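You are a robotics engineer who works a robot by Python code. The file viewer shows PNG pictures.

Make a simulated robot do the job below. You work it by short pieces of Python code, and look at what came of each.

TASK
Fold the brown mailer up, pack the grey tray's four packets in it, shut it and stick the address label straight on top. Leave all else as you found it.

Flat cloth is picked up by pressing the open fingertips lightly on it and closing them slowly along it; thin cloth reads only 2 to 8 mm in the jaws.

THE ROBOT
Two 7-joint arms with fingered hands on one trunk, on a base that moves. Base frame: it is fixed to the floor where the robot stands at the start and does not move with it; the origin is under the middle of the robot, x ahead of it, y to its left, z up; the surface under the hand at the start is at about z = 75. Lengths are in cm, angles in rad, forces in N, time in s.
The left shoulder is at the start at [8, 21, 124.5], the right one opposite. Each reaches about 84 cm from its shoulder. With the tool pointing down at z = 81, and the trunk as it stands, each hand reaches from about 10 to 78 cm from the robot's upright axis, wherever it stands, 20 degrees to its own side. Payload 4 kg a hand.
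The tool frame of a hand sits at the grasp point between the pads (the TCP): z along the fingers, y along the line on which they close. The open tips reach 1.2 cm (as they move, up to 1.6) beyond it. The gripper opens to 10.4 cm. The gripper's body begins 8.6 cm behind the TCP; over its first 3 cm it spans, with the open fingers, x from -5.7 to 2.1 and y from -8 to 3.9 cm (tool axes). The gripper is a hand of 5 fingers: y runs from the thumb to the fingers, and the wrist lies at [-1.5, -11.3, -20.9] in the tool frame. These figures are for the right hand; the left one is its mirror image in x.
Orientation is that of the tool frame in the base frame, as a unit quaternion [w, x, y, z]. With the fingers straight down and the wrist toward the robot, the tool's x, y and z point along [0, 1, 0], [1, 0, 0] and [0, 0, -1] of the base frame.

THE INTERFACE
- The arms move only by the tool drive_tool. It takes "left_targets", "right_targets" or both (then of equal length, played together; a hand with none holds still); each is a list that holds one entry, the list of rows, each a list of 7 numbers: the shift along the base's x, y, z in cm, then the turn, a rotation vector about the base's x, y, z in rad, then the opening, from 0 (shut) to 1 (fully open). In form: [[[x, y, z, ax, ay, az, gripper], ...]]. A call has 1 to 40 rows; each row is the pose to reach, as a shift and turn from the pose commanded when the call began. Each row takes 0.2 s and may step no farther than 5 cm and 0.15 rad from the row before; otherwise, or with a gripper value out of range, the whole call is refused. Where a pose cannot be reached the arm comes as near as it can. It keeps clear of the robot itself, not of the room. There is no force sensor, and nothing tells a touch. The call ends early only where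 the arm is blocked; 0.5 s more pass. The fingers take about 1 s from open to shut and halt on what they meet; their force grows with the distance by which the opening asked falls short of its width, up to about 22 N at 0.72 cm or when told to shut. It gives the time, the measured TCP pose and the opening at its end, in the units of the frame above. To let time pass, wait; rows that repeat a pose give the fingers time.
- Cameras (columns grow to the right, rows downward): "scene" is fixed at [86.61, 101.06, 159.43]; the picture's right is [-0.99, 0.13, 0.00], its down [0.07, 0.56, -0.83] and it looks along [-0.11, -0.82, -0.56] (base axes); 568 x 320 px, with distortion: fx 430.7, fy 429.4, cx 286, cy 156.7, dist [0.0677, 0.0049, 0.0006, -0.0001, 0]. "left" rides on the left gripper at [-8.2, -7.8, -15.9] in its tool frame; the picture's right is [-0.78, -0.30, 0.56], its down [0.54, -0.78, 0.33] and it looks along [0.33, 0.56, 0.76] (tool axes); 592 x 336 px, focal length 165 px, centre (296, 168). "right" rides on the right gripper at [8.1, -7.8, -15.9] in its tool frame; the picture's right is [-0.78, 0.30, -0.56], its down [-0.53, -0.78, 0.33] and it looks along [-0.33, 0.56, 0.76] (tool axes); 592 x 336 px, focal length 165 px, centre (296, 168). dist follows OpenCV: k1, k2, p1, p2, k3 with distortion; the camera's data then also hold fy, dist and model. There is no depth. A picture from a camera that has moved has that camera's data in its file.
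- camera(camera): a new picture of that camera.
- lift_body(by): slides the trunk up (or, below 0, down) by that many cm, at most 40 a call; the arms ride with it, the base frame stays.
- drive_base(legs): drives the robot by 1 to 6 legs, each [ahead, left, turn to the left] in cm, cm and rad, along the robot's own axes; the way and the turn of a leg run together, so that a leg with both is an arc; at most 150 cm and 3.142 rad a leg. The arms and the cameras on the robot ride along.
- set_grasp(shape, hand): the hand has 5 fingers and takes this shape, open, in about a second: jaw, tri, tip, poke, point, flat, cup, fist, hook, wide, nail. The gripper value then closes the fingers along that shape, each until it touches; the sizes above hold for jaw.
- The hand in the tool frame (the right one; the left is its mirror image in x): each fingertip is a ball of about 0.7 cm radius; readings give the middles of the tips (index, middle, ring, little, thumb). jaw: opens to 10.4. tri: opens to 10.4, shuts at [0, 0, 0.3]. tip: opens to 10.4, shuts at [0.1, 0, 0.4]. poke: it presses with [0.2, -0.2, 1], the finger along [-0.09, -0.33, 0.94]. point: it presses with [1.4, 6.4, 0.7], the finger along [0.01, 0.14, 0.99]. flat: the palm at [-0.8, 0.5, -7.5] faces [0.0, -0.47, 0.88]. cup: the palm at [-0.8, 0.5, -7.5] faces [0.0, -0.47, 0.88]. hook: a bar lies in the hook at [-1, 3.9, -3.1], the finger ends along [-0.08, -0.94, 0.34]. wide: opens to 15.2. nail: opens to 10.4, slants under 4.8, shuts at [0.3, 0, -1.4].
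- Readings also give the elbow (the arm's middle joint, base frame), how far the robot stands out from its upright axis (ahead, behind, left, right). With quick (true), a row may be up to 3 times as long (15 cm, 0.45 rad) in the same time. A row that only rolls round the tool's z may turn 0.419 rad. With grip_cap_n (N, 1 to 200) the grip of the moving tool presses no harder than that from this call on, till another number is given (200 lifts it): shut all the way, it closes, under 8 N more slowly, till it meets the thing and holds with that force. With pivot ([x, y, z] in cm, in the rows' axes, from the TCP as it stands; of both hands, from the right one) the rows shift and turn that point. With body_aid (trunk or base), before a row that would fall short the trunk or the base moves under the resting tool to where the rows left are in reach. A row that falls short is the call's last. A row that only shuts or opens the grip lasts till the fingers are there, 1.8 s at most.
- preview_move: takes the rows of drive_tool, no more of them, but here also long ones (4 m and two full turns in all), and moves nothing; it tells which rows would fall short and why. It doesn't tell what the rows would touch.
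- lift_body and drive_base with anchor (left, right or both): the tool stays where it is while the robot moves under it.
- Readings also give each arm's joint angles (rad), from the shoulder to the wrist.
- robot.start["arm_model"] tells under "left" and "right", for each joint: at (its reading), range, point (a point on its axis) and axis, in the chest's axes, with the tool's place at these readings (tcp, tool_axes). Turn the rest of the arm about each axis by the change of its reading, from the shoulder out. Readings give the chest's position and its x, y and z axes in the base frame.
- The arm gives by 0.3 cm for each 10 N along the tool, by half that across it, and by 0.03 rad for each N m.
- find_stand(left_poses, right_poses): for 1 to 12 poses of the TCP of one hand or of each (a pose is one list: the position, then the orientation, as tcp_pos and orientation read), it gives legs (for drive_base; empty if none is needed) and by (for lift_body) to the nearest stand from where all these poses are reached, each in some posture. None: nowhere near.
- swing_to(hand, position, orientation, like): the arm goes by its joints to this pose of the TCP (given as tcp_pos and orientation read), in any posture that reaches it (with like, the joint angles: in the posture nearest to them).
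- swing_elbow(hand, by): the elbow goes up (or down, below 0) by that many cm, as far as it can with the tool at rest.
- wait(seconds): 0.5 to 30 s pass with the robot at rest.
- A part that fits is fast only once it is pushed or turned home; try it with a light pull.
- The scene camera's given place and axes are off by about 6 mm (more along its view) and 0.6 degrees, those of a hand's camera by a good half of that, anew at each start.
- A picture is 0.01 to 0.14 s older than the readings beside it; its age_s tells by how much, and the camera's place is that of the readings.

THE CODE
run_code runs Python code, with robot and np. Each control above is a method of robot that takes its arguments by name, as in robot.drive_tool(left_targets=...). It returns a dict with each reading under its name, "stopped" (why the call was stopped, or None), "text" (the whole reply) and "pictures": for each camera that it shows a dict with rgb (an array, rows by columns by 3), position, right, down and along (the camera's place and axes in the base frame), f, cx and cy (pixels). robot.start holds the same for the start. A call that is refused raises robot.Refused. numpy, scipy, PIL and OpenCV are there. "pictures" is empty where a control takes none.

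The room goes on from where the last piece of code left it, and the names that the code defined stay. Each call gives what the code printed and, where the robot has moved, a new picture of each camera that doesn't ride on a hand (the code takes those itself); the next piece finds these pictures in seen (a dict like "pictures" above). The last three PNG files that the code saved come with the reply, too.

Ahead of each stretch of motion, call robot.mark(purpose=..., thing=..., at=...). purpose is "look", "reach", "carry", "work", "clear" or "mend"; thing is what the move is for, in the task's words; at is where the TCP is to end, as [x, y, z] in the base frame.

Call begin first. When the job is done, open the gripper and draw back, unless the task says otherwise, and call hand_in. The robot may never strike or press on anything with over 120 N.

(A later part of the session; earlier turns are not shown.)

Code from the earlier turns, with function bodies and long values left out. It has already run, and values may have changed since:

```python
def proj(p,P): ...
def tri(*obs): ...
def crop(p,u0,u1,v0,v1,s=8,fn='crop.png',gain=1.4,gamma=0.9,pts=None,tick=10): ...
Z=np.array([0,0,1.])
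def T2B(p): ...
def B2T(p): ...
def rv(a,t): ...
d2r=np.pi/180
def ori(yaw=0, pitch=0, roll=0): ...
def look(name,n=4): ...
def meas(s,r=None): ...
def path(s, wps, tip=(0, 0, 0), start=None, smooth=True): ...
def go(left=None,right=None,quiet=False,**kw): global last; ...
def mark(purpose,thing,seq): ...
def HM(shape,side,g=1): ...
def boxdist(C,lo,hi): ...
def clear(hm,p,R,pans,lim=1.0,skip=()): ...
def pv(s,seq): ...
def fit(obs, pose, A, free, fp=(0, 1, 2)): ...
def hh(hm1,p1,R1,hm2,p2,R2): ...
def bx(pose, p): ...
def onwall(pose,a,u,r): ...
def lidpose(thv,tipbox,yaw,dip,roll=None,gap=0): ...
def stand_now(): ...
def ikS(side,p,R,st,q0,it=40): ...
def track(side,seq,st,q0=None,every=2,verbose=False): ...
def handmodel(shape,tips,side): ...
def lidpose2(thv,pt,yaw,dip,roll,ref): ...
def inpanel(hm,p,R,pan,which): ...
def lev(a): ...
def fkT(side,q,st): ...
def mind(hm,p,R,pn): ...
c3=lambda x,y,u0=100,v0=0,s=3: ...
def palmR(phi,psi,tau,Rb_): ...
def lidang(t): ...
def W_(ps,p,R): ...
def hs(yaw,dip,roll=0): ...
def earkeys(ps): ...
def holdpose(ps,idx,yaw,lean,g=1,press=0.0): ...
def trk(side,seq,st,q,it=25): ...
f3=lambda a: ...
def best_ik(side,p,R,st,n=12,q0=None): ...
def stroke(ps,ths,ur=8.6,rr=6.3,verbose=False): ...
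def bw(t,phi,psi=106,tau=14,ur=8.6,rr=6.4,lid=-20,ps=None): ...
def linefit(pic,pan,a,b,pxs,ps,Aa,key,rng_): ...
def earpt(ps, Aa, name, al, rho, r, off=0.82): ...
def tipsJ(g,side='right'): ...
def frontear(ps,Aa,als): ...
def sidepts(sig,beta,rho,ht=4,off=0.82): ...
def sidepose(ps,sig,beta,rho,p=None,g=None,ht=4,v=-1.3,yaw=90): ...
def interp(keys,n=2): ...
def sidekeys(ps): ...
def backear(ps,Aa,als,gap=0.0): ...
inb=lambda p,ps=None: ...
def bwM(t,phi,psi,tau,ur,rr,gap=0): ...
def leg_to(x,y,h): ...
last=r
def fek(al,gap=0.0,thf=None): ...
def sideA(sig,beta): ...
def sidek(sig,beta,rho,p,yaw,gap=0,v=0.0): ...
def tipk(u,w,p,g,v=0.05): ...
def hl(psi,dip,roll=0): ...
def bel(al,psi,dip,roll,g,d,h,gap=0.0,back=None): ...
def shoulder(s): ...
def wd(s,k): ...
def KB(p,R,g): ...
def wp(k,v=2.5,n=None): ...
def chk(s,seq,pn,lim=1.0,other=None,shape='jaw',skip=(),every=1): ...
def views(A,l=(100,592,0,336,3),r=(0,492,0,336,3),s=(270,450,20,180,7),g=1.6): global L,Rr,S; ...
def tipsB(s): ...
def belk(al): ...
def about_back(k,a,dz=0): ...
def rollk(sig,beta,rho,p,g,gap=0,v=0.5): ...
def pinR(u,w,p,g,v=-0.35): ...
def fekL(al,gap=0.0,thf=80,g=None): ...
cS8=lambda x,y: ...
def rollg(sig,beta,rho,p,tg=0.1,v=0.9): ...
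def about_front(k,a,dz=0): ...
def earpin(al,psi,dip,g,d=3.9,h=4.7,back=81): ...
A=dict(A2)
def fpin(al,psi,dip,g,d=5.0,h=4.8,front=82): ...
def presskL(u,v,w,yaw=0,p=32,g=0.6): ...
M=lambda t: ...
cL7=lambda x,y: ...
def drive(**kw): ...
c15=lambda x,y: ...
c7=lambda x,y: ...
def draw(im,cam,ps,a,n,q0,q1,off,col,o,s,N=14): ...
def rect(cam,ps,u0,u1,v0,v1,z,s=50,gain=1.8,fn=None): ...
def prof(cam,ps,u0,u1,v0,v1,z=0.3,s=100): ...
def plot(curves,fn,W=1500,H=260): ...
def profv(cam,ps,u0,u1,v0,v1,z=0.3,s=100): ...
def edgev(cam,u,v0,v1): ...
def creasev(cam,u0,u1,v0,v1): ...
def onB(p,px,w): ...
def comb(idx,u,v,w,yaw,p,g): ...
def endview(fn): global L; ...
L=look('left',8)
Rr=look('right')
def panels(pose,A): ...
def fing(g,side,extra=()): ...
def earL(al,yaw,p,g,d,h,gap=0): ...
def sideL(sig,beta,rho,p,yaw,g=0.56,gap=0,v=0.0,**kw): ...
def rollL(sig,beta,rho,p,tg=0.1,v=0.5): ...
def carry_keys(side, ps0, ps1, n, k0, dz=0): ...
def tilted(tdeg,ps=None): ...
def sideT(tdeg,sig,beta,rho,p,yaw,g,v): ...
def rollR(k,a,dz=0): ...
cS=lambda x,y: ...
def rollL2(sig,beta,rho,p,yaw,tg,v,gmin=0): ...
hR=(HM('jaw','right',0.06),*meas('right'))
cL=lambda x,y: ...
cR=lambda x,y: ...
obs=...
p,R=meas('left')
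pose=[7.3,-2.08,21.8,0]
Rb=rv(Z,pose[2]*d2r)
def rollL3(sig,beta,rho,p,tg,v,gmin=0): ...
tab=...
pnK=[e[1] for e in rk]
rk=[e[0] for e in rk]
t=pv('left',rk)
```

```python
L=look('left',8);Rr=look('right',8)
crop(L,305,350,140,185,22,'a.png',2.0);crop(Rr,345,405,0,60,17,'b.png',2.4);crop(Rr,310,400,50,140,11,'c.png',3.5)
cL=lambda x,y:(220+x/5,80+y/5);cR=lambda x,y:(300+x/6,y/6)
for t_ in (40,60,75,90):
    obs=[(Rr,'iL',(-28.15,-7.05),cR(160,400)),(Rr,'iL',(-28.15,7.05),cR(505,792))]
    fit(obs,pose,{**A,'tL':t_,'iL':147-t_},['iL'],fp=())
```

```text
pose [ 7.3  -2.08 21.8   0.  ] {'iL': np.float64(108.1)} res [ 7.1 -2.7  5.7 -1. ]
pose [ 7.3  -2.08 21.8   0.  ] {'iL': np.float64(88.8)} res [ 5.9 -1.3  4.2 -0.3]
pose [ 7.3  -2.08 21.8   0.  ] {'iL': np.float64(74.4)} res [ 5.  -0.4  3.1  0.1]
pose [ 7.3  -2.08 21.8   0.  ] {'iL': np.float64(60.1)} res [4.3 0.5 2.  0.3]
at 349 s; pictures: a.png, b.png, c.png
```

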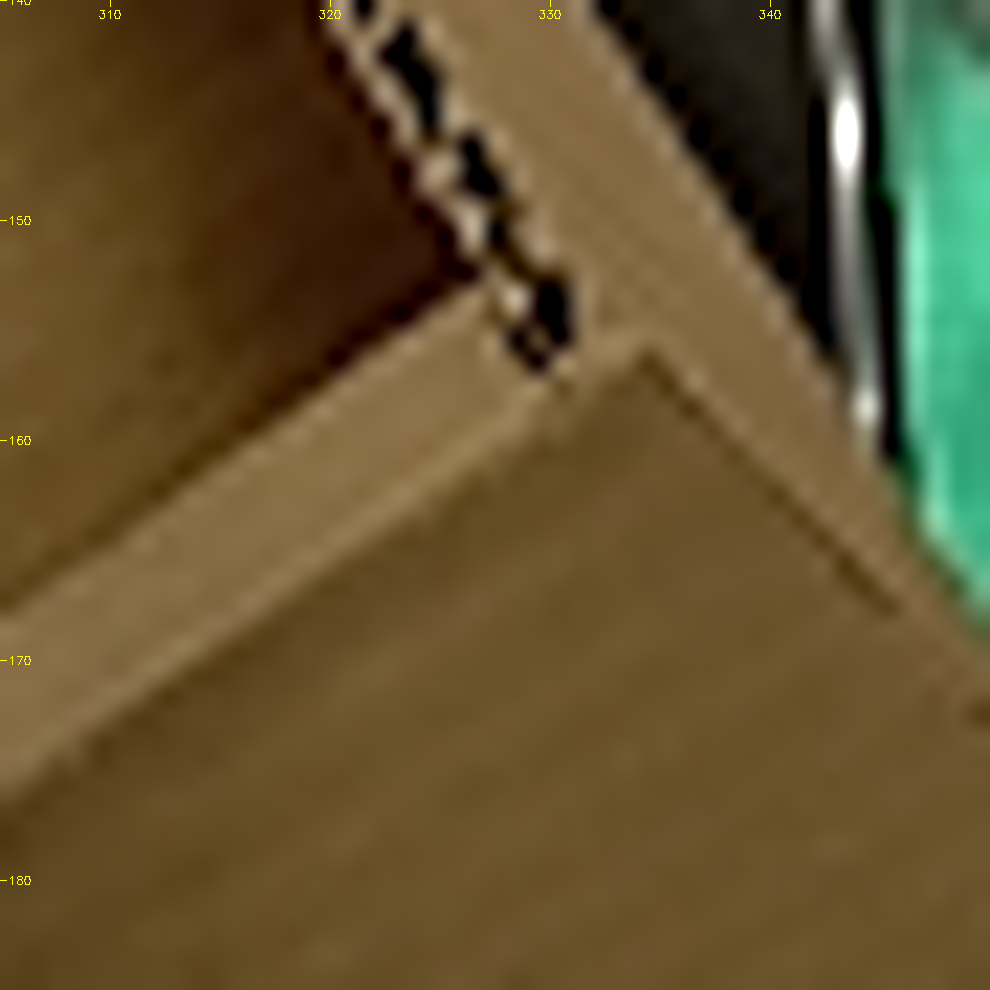

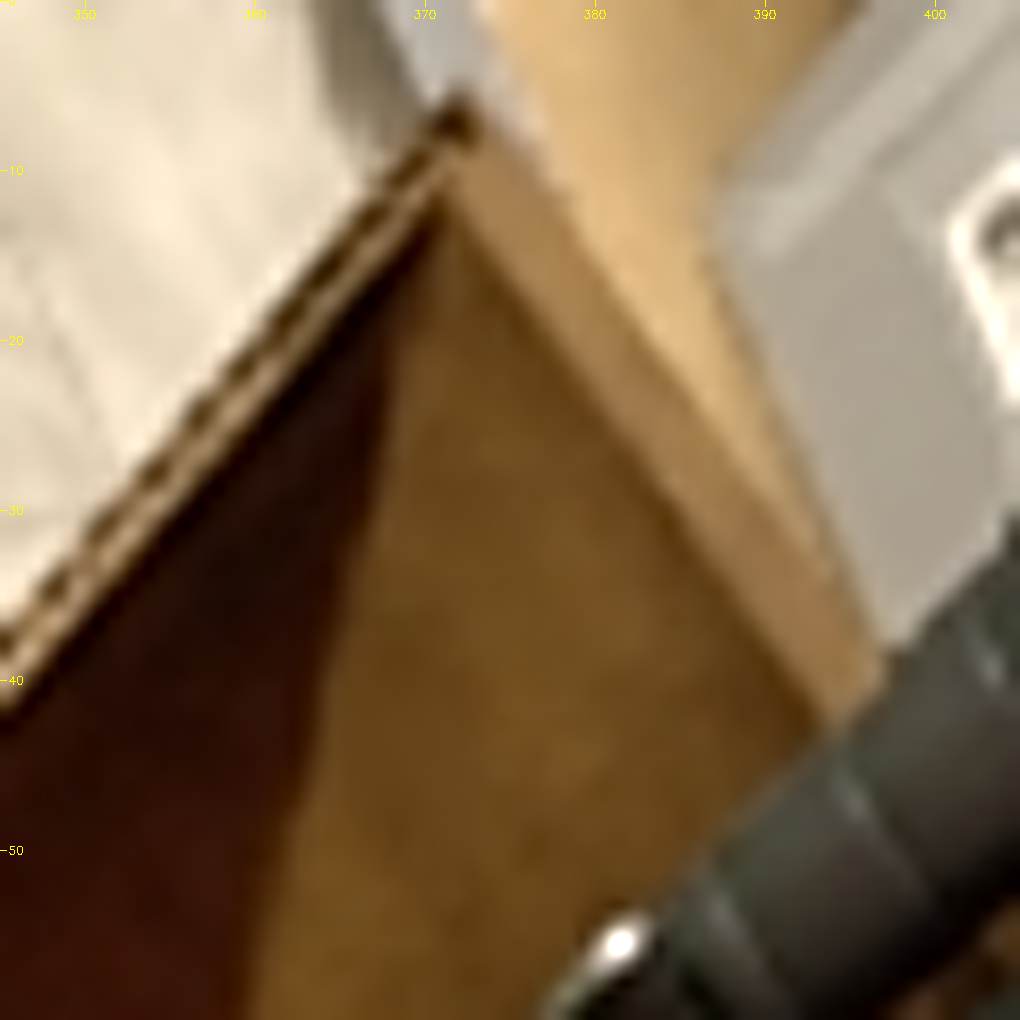

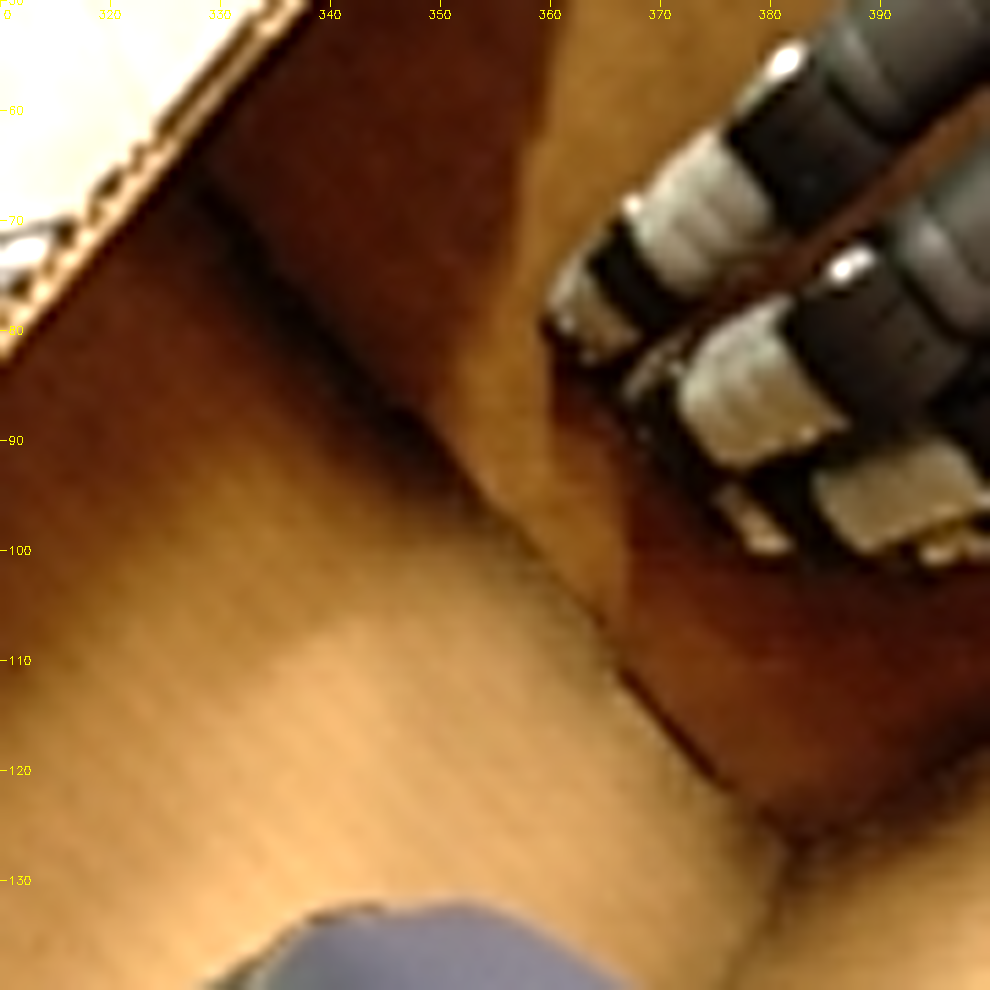

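```python
rr=robot.camera(camera='left');print([k for k in rr.keys()])
if 'left_fingertips' in rr:
    last=rr;print(rr['left_gripper_width'],rr['left_fingertips']);print(tipsB('left'),tipsB('right'))
views(A,l=(220,440,80,300,5),r=(300,490,0,170,6),s=(320,450,60,180,8),g=2.0)
```

```text
['stopped', 'text', 'taken', 'pictures']
at 349 s; pictures: a.png, b.png, c.png
```

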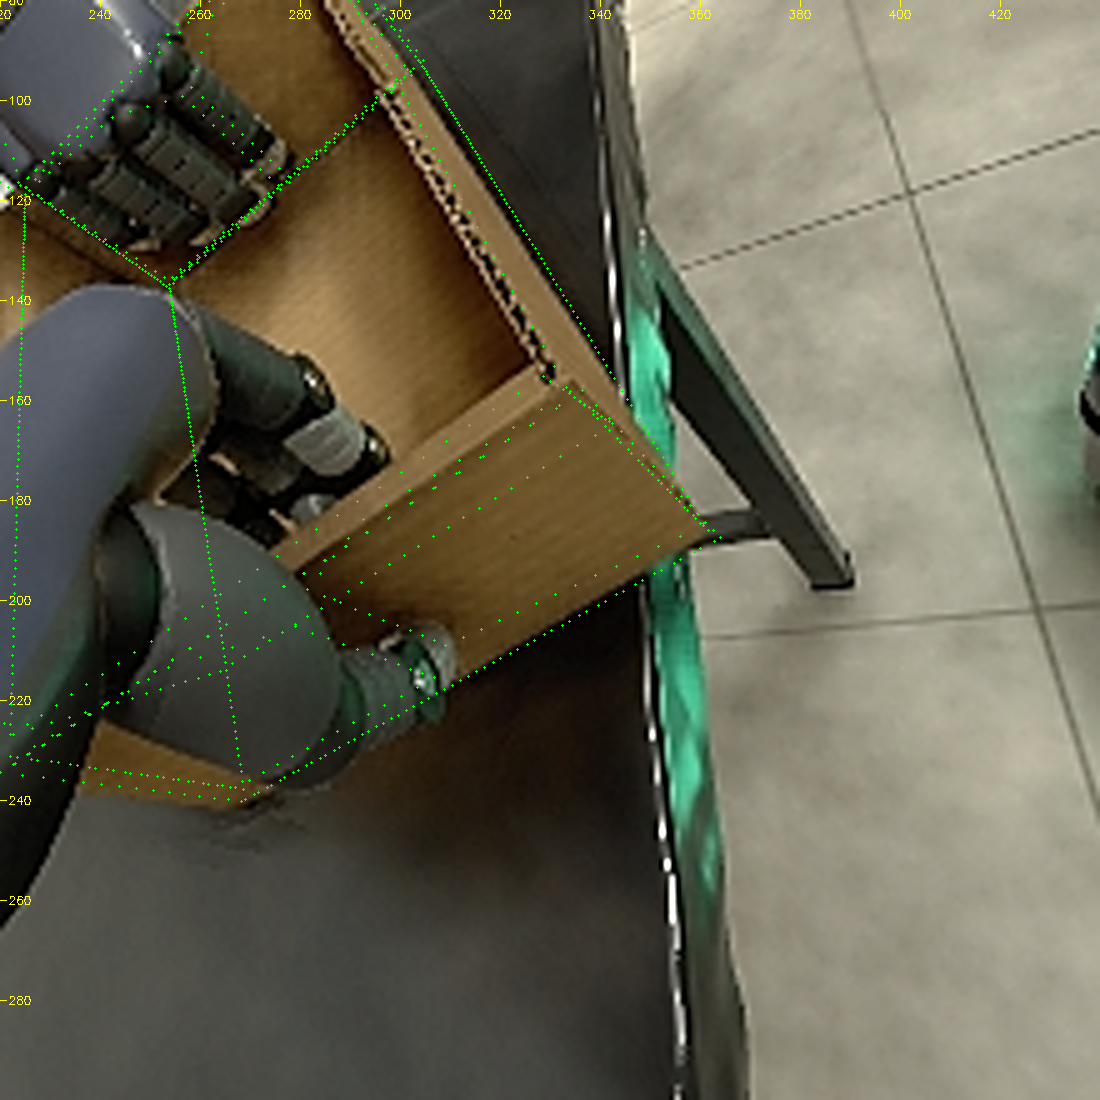

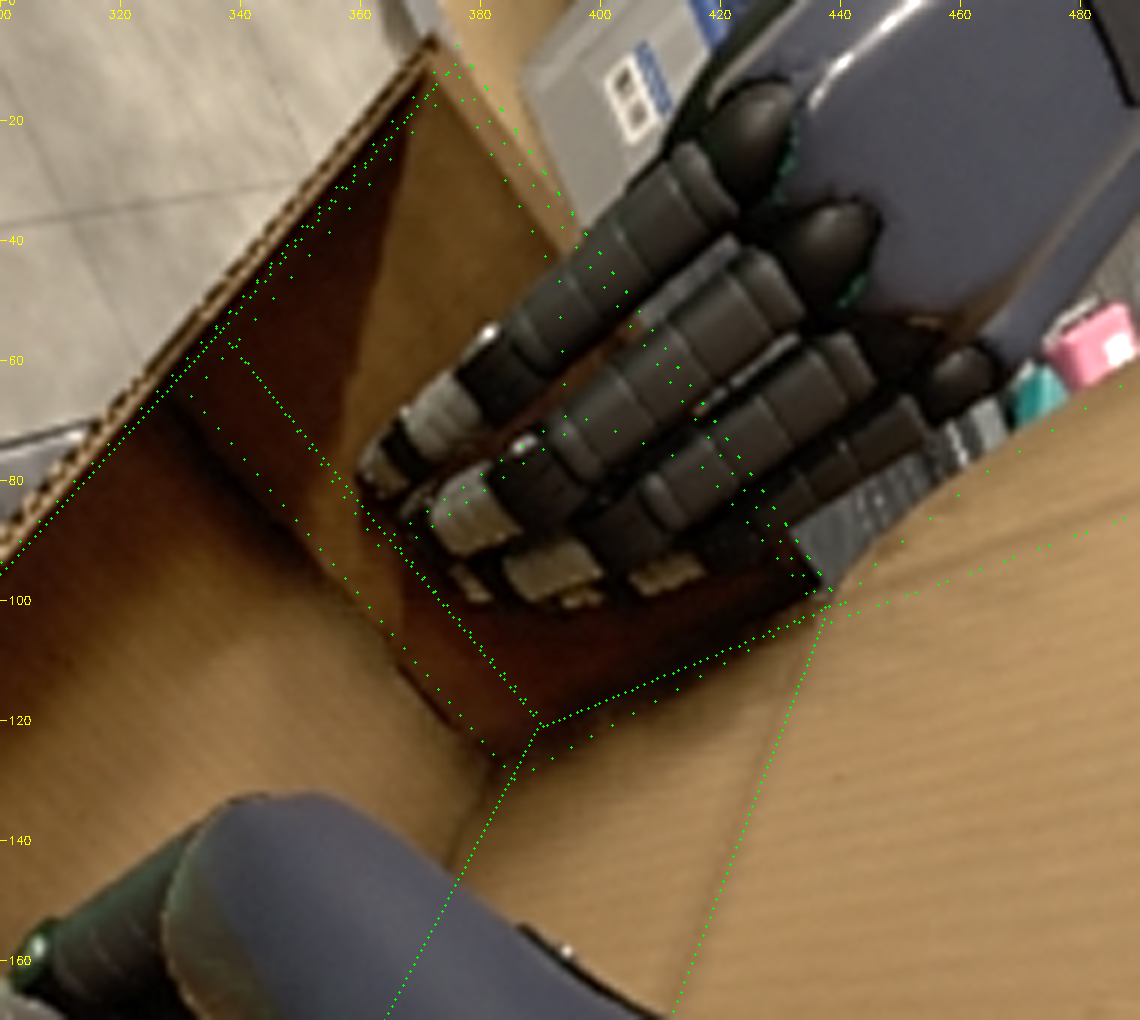

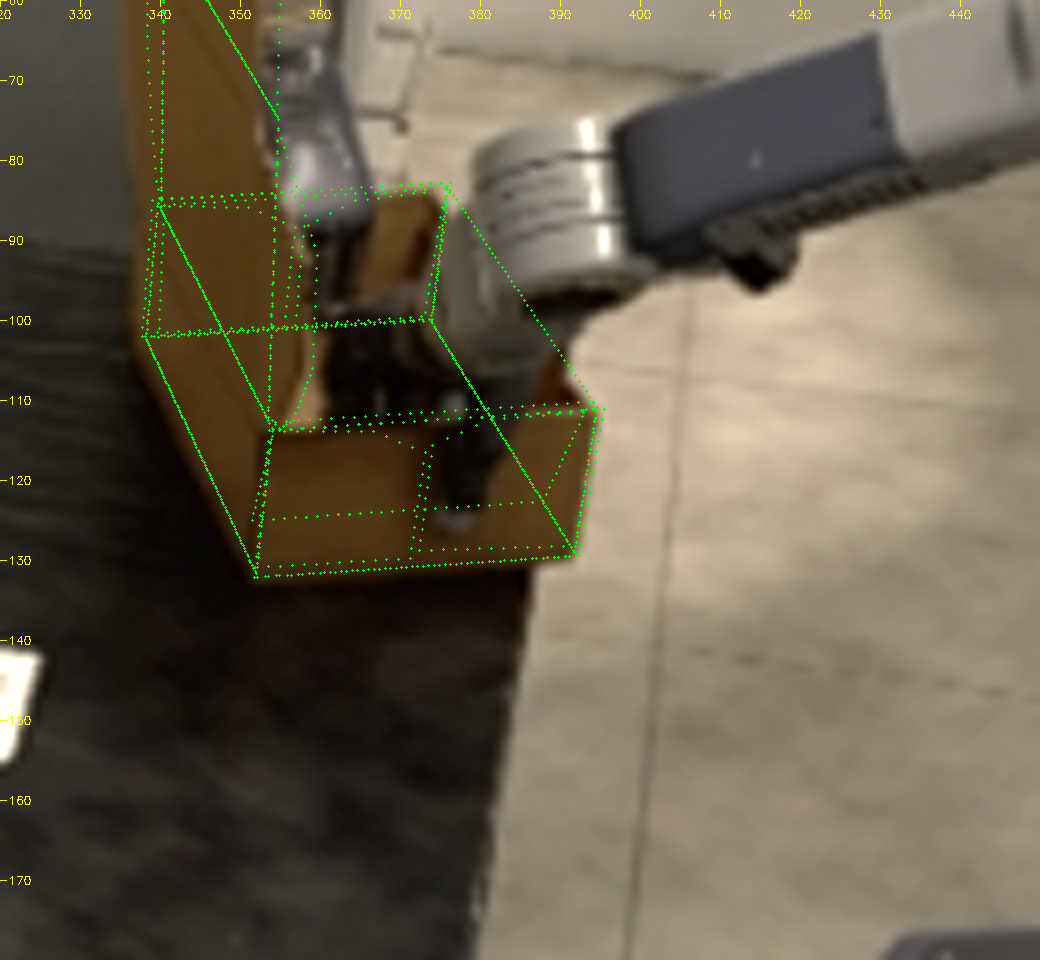

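```python
tab=[(90,165,5.25,3,0,-0.3),(90,172,5.5,1.5,0,-0.3),(90,178,5.75,0,0,-0.3)]
rk=[rollL3(*a)[0] for a in tab]
kF=[bx(pose,(-12.0,-1.3,2.3)),Rb@ori(-90,0),0.0]
for k in rk+[kF]: print(round(k[2],2),inb(k[0]).round(2),inb(k[0]+k[1]@tipsJ(k[2],'left')[1]).round(1),inb(k[0]+k[1]@tipsJ(k[2],'left')[4]).round(1))
seqL=path('left',[wp(k,1,2) for k in rk]+[wp(kF,1,2)])+[kF]*2
mark('work','left inner wall: press it out against the ears',seqL)
r=go(seqL,None,grip_cap_n=16)
A.update(tL=88,iL=92,eFL=90)
print(tipsB('left'))
views(A,l=(220,440,80,300,5),r=(300,490,0,170,6),s=(320,450,60,180,8),g=2.0)
```

```text
0.21 [-11.07  -1.4    3.42] [-9.2 -0.3  3.1] [-12.9  -1.4   3. ]
0.16 [-11.35  -1.4    3.  ] [-9.8 -0.3  2.6] [-12.9  -1.4   2.7]
0.1 [-11.62  -1.4    2.66] [-10.4  -0.3   2.3] [-12.9  -1.4   2.4]
0.0 [-12.   -1.3   2.3] [-11.3  -0.2   1.9] [-12.8  -1.3   2. ]
stopped: None t 351.0
left [-2.75 -7.51  3.51] y [0.93 0.37 0.02] z [ 0.02  0.   -1.  ] w 2.83 q [ 0.45  1.63 -2.22  1.05 -0.36  0.86  1.61] elb [-19. -36.  40.]
right [18.41  1.97  2.13] y [-0.83 -0.49 -0.27] z [ 0.25  0.11 -0.96] w 0.73 q [ 0.28  1.12 -1.01  0.81  1.24 -1.58 -1.36] elb [ 43. -15.  23.]
left err [0.61 0.24 1.21] 0.016 tips [[-0.53, 1.95, 0.26], [1.13, 2.16, 0.22], [2.78, 1.96, -0.01], [4.31, 1.92, -1.17], [-0.17, -1.4, 0.14]]
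right err [0.12 0.16 0.31] 0.015 tips [[0.55, 1.1, 0.32], [-1.17, 1.0, 0.29], [-2.82, 0.67, -0.2], [-4.24, 0.75, -1.23], [-0.01, -0.85, 0.21]]
[[ -9.39  -1.83   3.28]
 [ -9.19  -0.17   3.32]
 [ -9.4    1.48   3.55]
 [ -9.46   3.01   4.7 ]
 [-12.75  -1.48   3.35]]
at 351 s; pictures: scene, a.png, b.png, c.png
```

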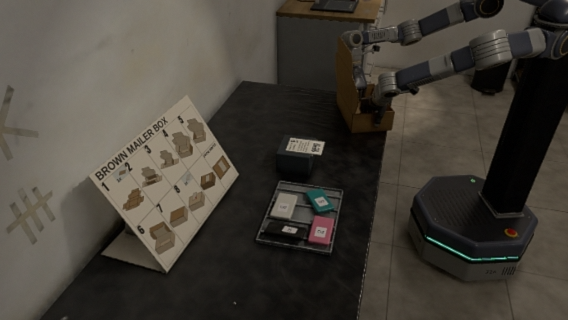

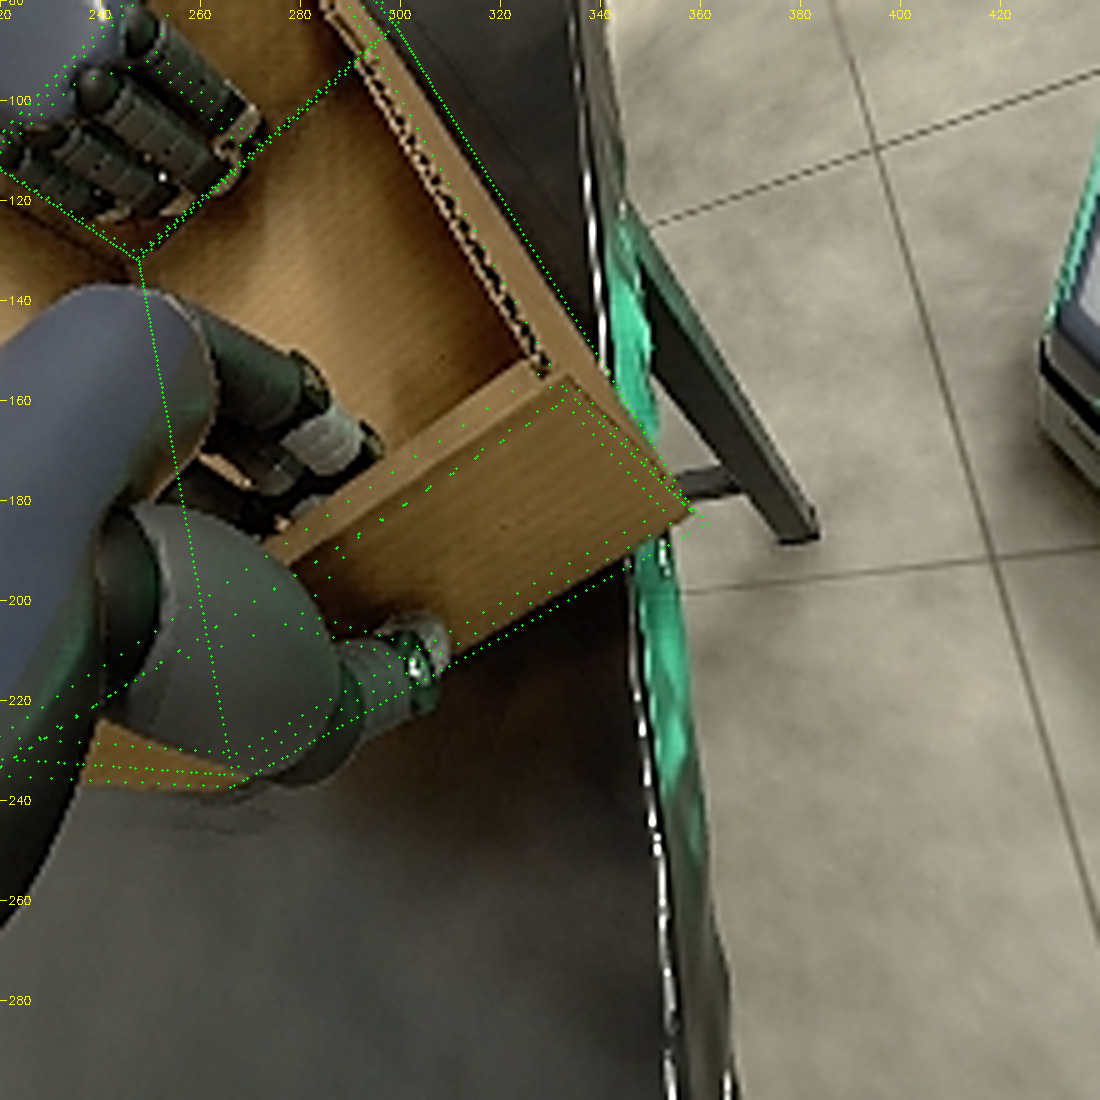

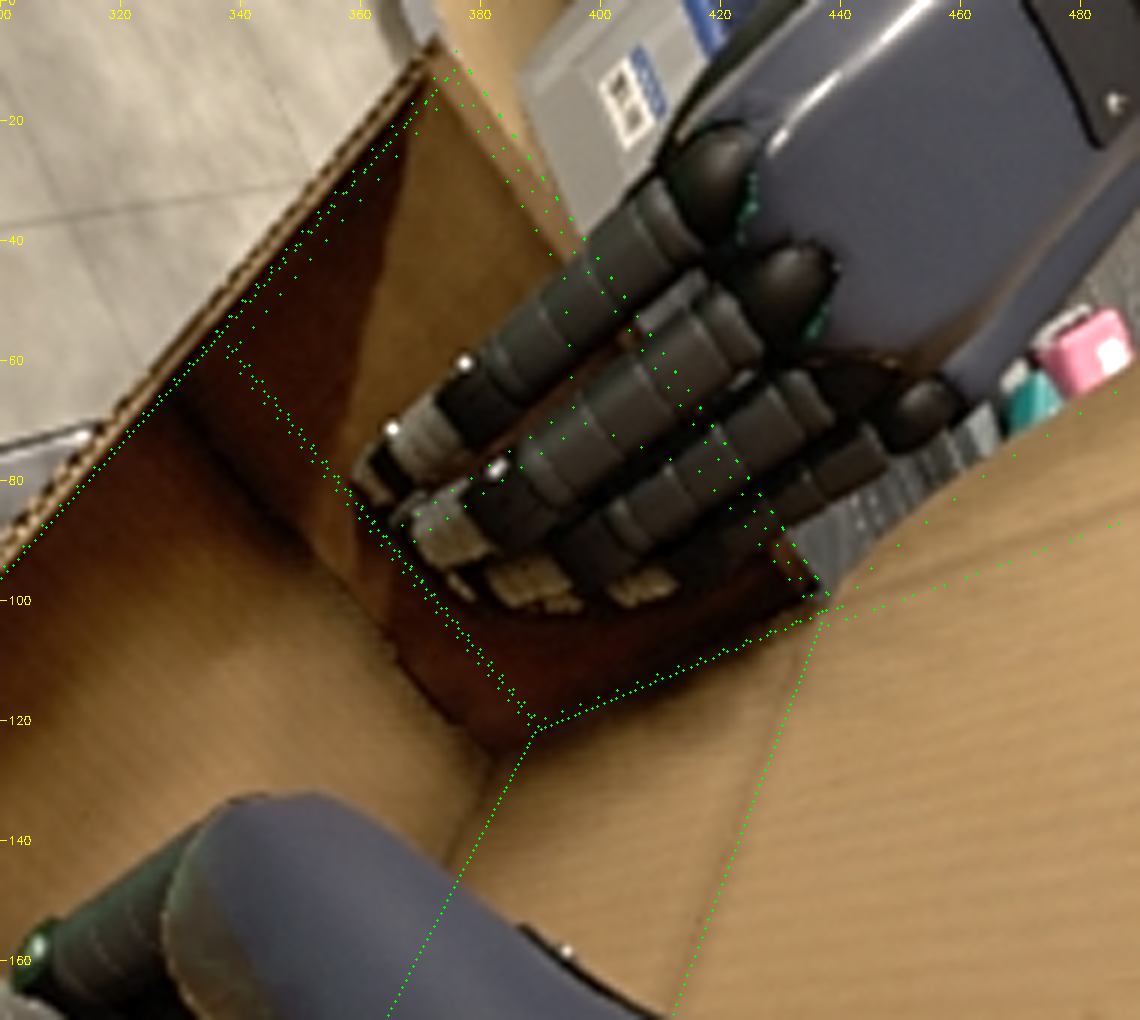

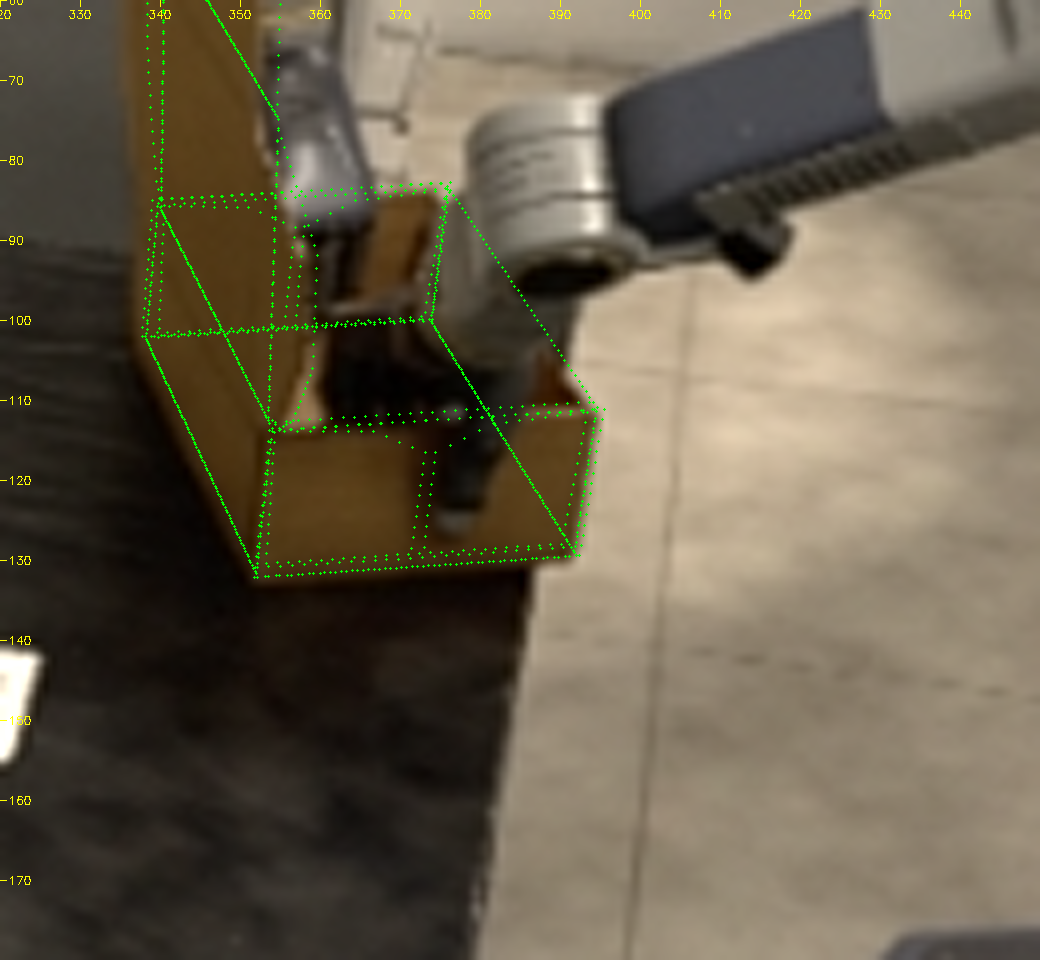

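```python
R_=Rb@ori(-90,0)
ka=[bx(pose,(-11.55,-1.35,3.55)),R_,0.0];kb=[bx(pose,(-11.75,-1.35,3.75)),R_,0.0];kc=[bx(pose,(-12.0,-1.35,3.7)),R_,0.0]
seqL=path('left',[wp(ka,0.7),wp(kb,1,2),wp(kc,1,2)])+[kc]
mark('work','left inner wall: press it out against the ears',seqL)
r=go(seqL,None,grip_cap_n=20)
print(tipsB('left'))
views(A,l=(220,440,80,300,5),r=(300,490,0,170,6),s=(320,450,60,180,8),g=2.0)
```

```text
stopped: None t 352.5
left [-2.86 -7.55  3.71] y [0.93 0.37 0.  ] z [ 0.  0. -1.] w 2.28 q [ 0.45  1.65 -2.22  1.08 -0.37  0.85  1.62] elb [-19. -36.  40.]
right [18.29  1.97  2.17] y [-0.83 -0.49 -0.27] z [ 0.25  0.11 -0.96] w 0.8 q [ 0.28  1.12 -1.01  0.82  1.23 -1.58 -1.35] elb [ 42. -15.  23.]
left err [0.48 0.24 0.01] 0.004 tips [[-0.67, 2.0, 0.45], [1.04, 2.03, 0.37], [2.79, 1.9, -0.03], [4.32, 1.77, -1.19], [-0.04, -1.32, 0.18]]
right err [0.   0.16 0.35] 0.012 tips [[0.55, 1.07, 0.27], [-1.17, 1.0, 0.29], [-2.82, 0.67, -0.2], [-4.24, 0.75, -1.23], [-0.01, -0.85, 0.21]]
[[ -9.47  -1.98   3.27]
 [ -9.44  -0.27   3.35]
 [ -9.57   1.48   3.75]
 [ -9.71   3.01   4.91]
 [-12.79  -1.35   3.52]]
at 353 s; pictures: scene, a.png, b.png, c.png
```

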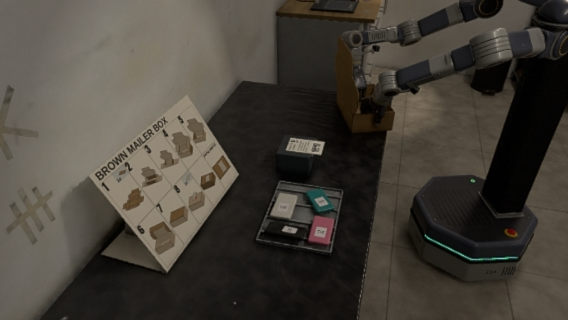

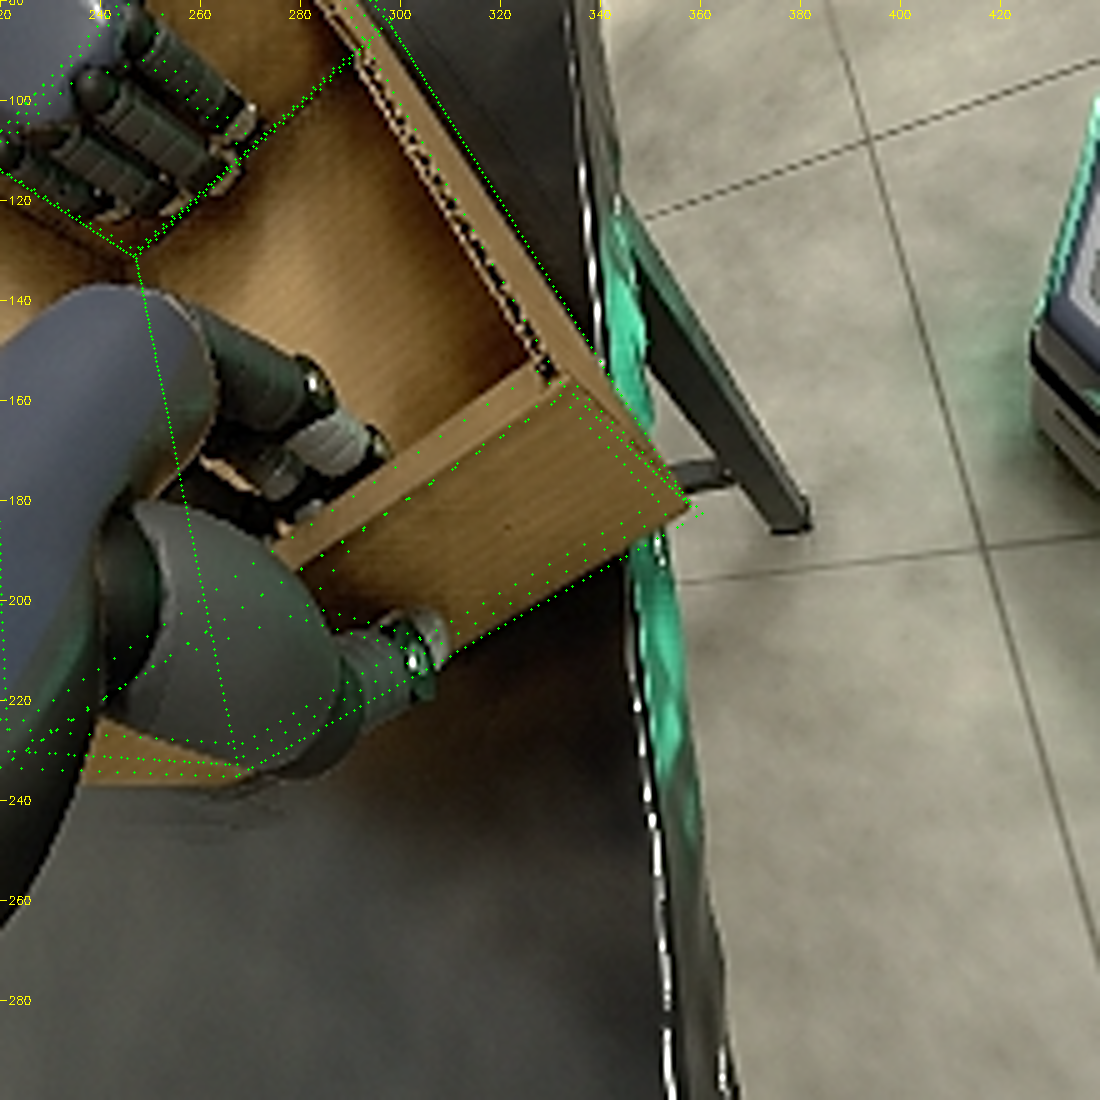

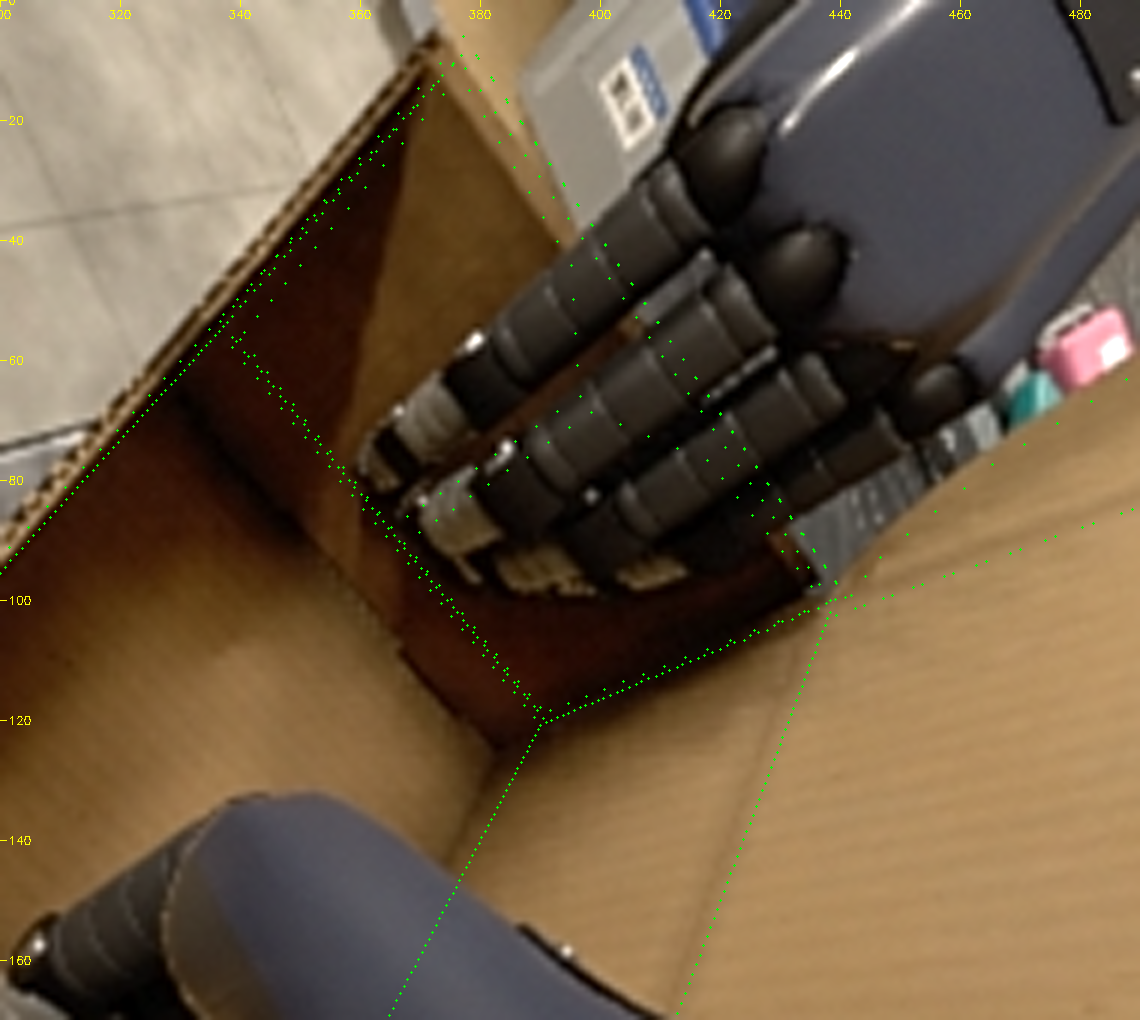

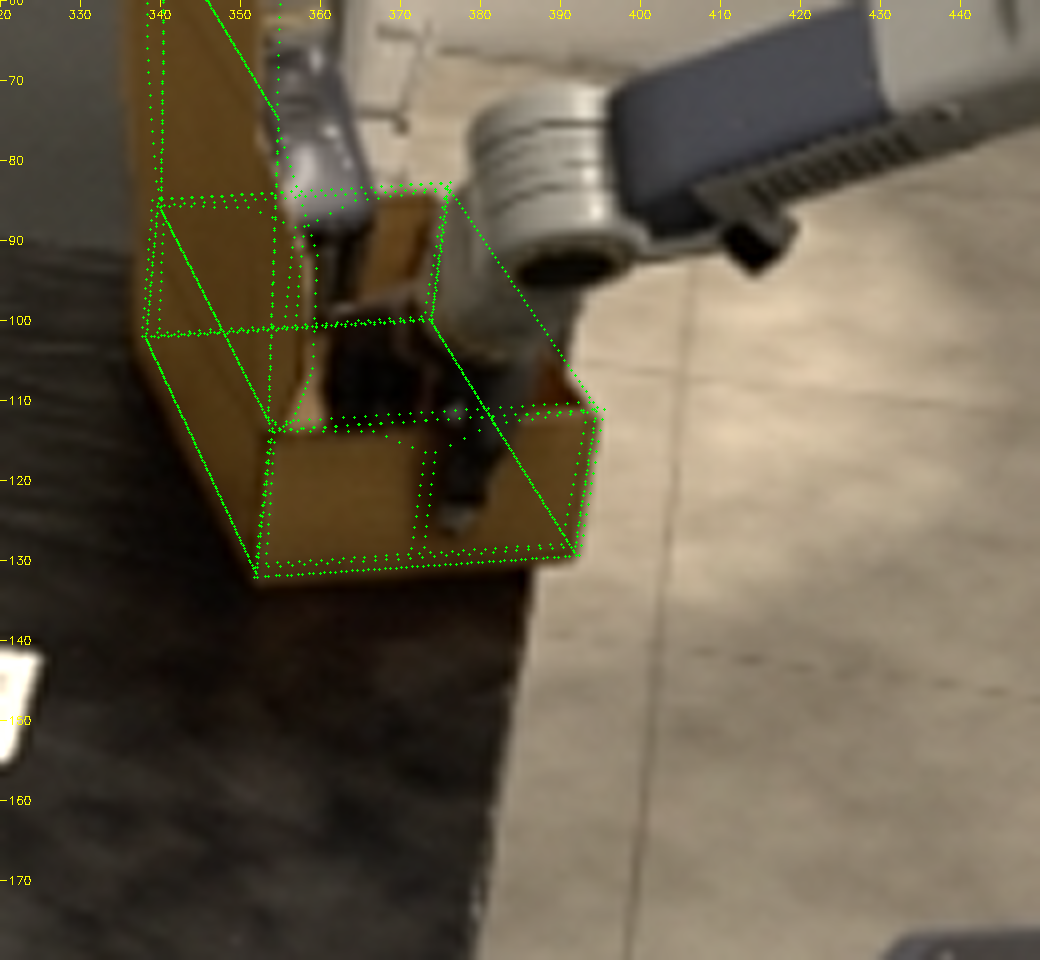

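```python
def pinL(u,w,p,g=0.0,v=-1.35): return [bx(pose,(u,v,w)),Rb@ori(-90,p),g]
seqL=[pinL(-11.9,3.78,3.5),pinL(-11.87,3.86,7),pinL(-11.87,3.92,10.5),pinL(-11.9,3.92,10.5),pinL(-11.9,3.92,10.5)]
print(pv('left',seqL))
mark('work','left inner wall: press it out against the ears',seqL)
r=go(seqL,None,grip_cap_n=200)
print(tipsB('left'))
views(A,l=(220,440,80,300,5),r=(300,490,0,170,6),s=(320,450,60,180,8),g=2.0)
```

```text
every row is in reach
stopped: None t 354.0
left [-3.26 -7.72  3.83] y [0.92 0.36 0.17] z [ 0.16  0.06 -0.99] w 1.92 q [ 0.55  1.55 -2.13  1.03 -0.32  0.93  1.48] elb [-22. -38.  37.]
right [18.32  1.99  2.16] y [-0.83 -0.49 -0.27] z [ 0.25  0.11 -0.96] w 0.81 q [ 0.28  1.12 -1.01  0.82  1.23 -1.58 -1.35] elb [ 43. -15.  23.]
left err [-0.01  0.03 -0.09] 0.013 tips [[-0.43, 1.53, 0.35], [1.13, 1.55, 0.16], [2.73, 1.59, -0.03], [4.23, 1.49, -1.29], [0.02, -0.89, -0.04]]
right err [0.03 0.19 0.34] 0.011 tips [[0.55, 1.07, 0.27], [-1.17, 1.0, 0.29], [-2.82, 0.67, -0.2], [-4.24, 0.75, -1.23], [-0.01, -0.85, 0.21]]
[[-10.33  -1.75   3.75]
 [-10.34  -0.19   3.94]
 [-10.32   1.41   4.13]
 [-10.63   2.91   5.35]
 [-12.78  -1.29   3.72]]
at 354 s; pictures: scene, a.png, b.png, c.png
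```

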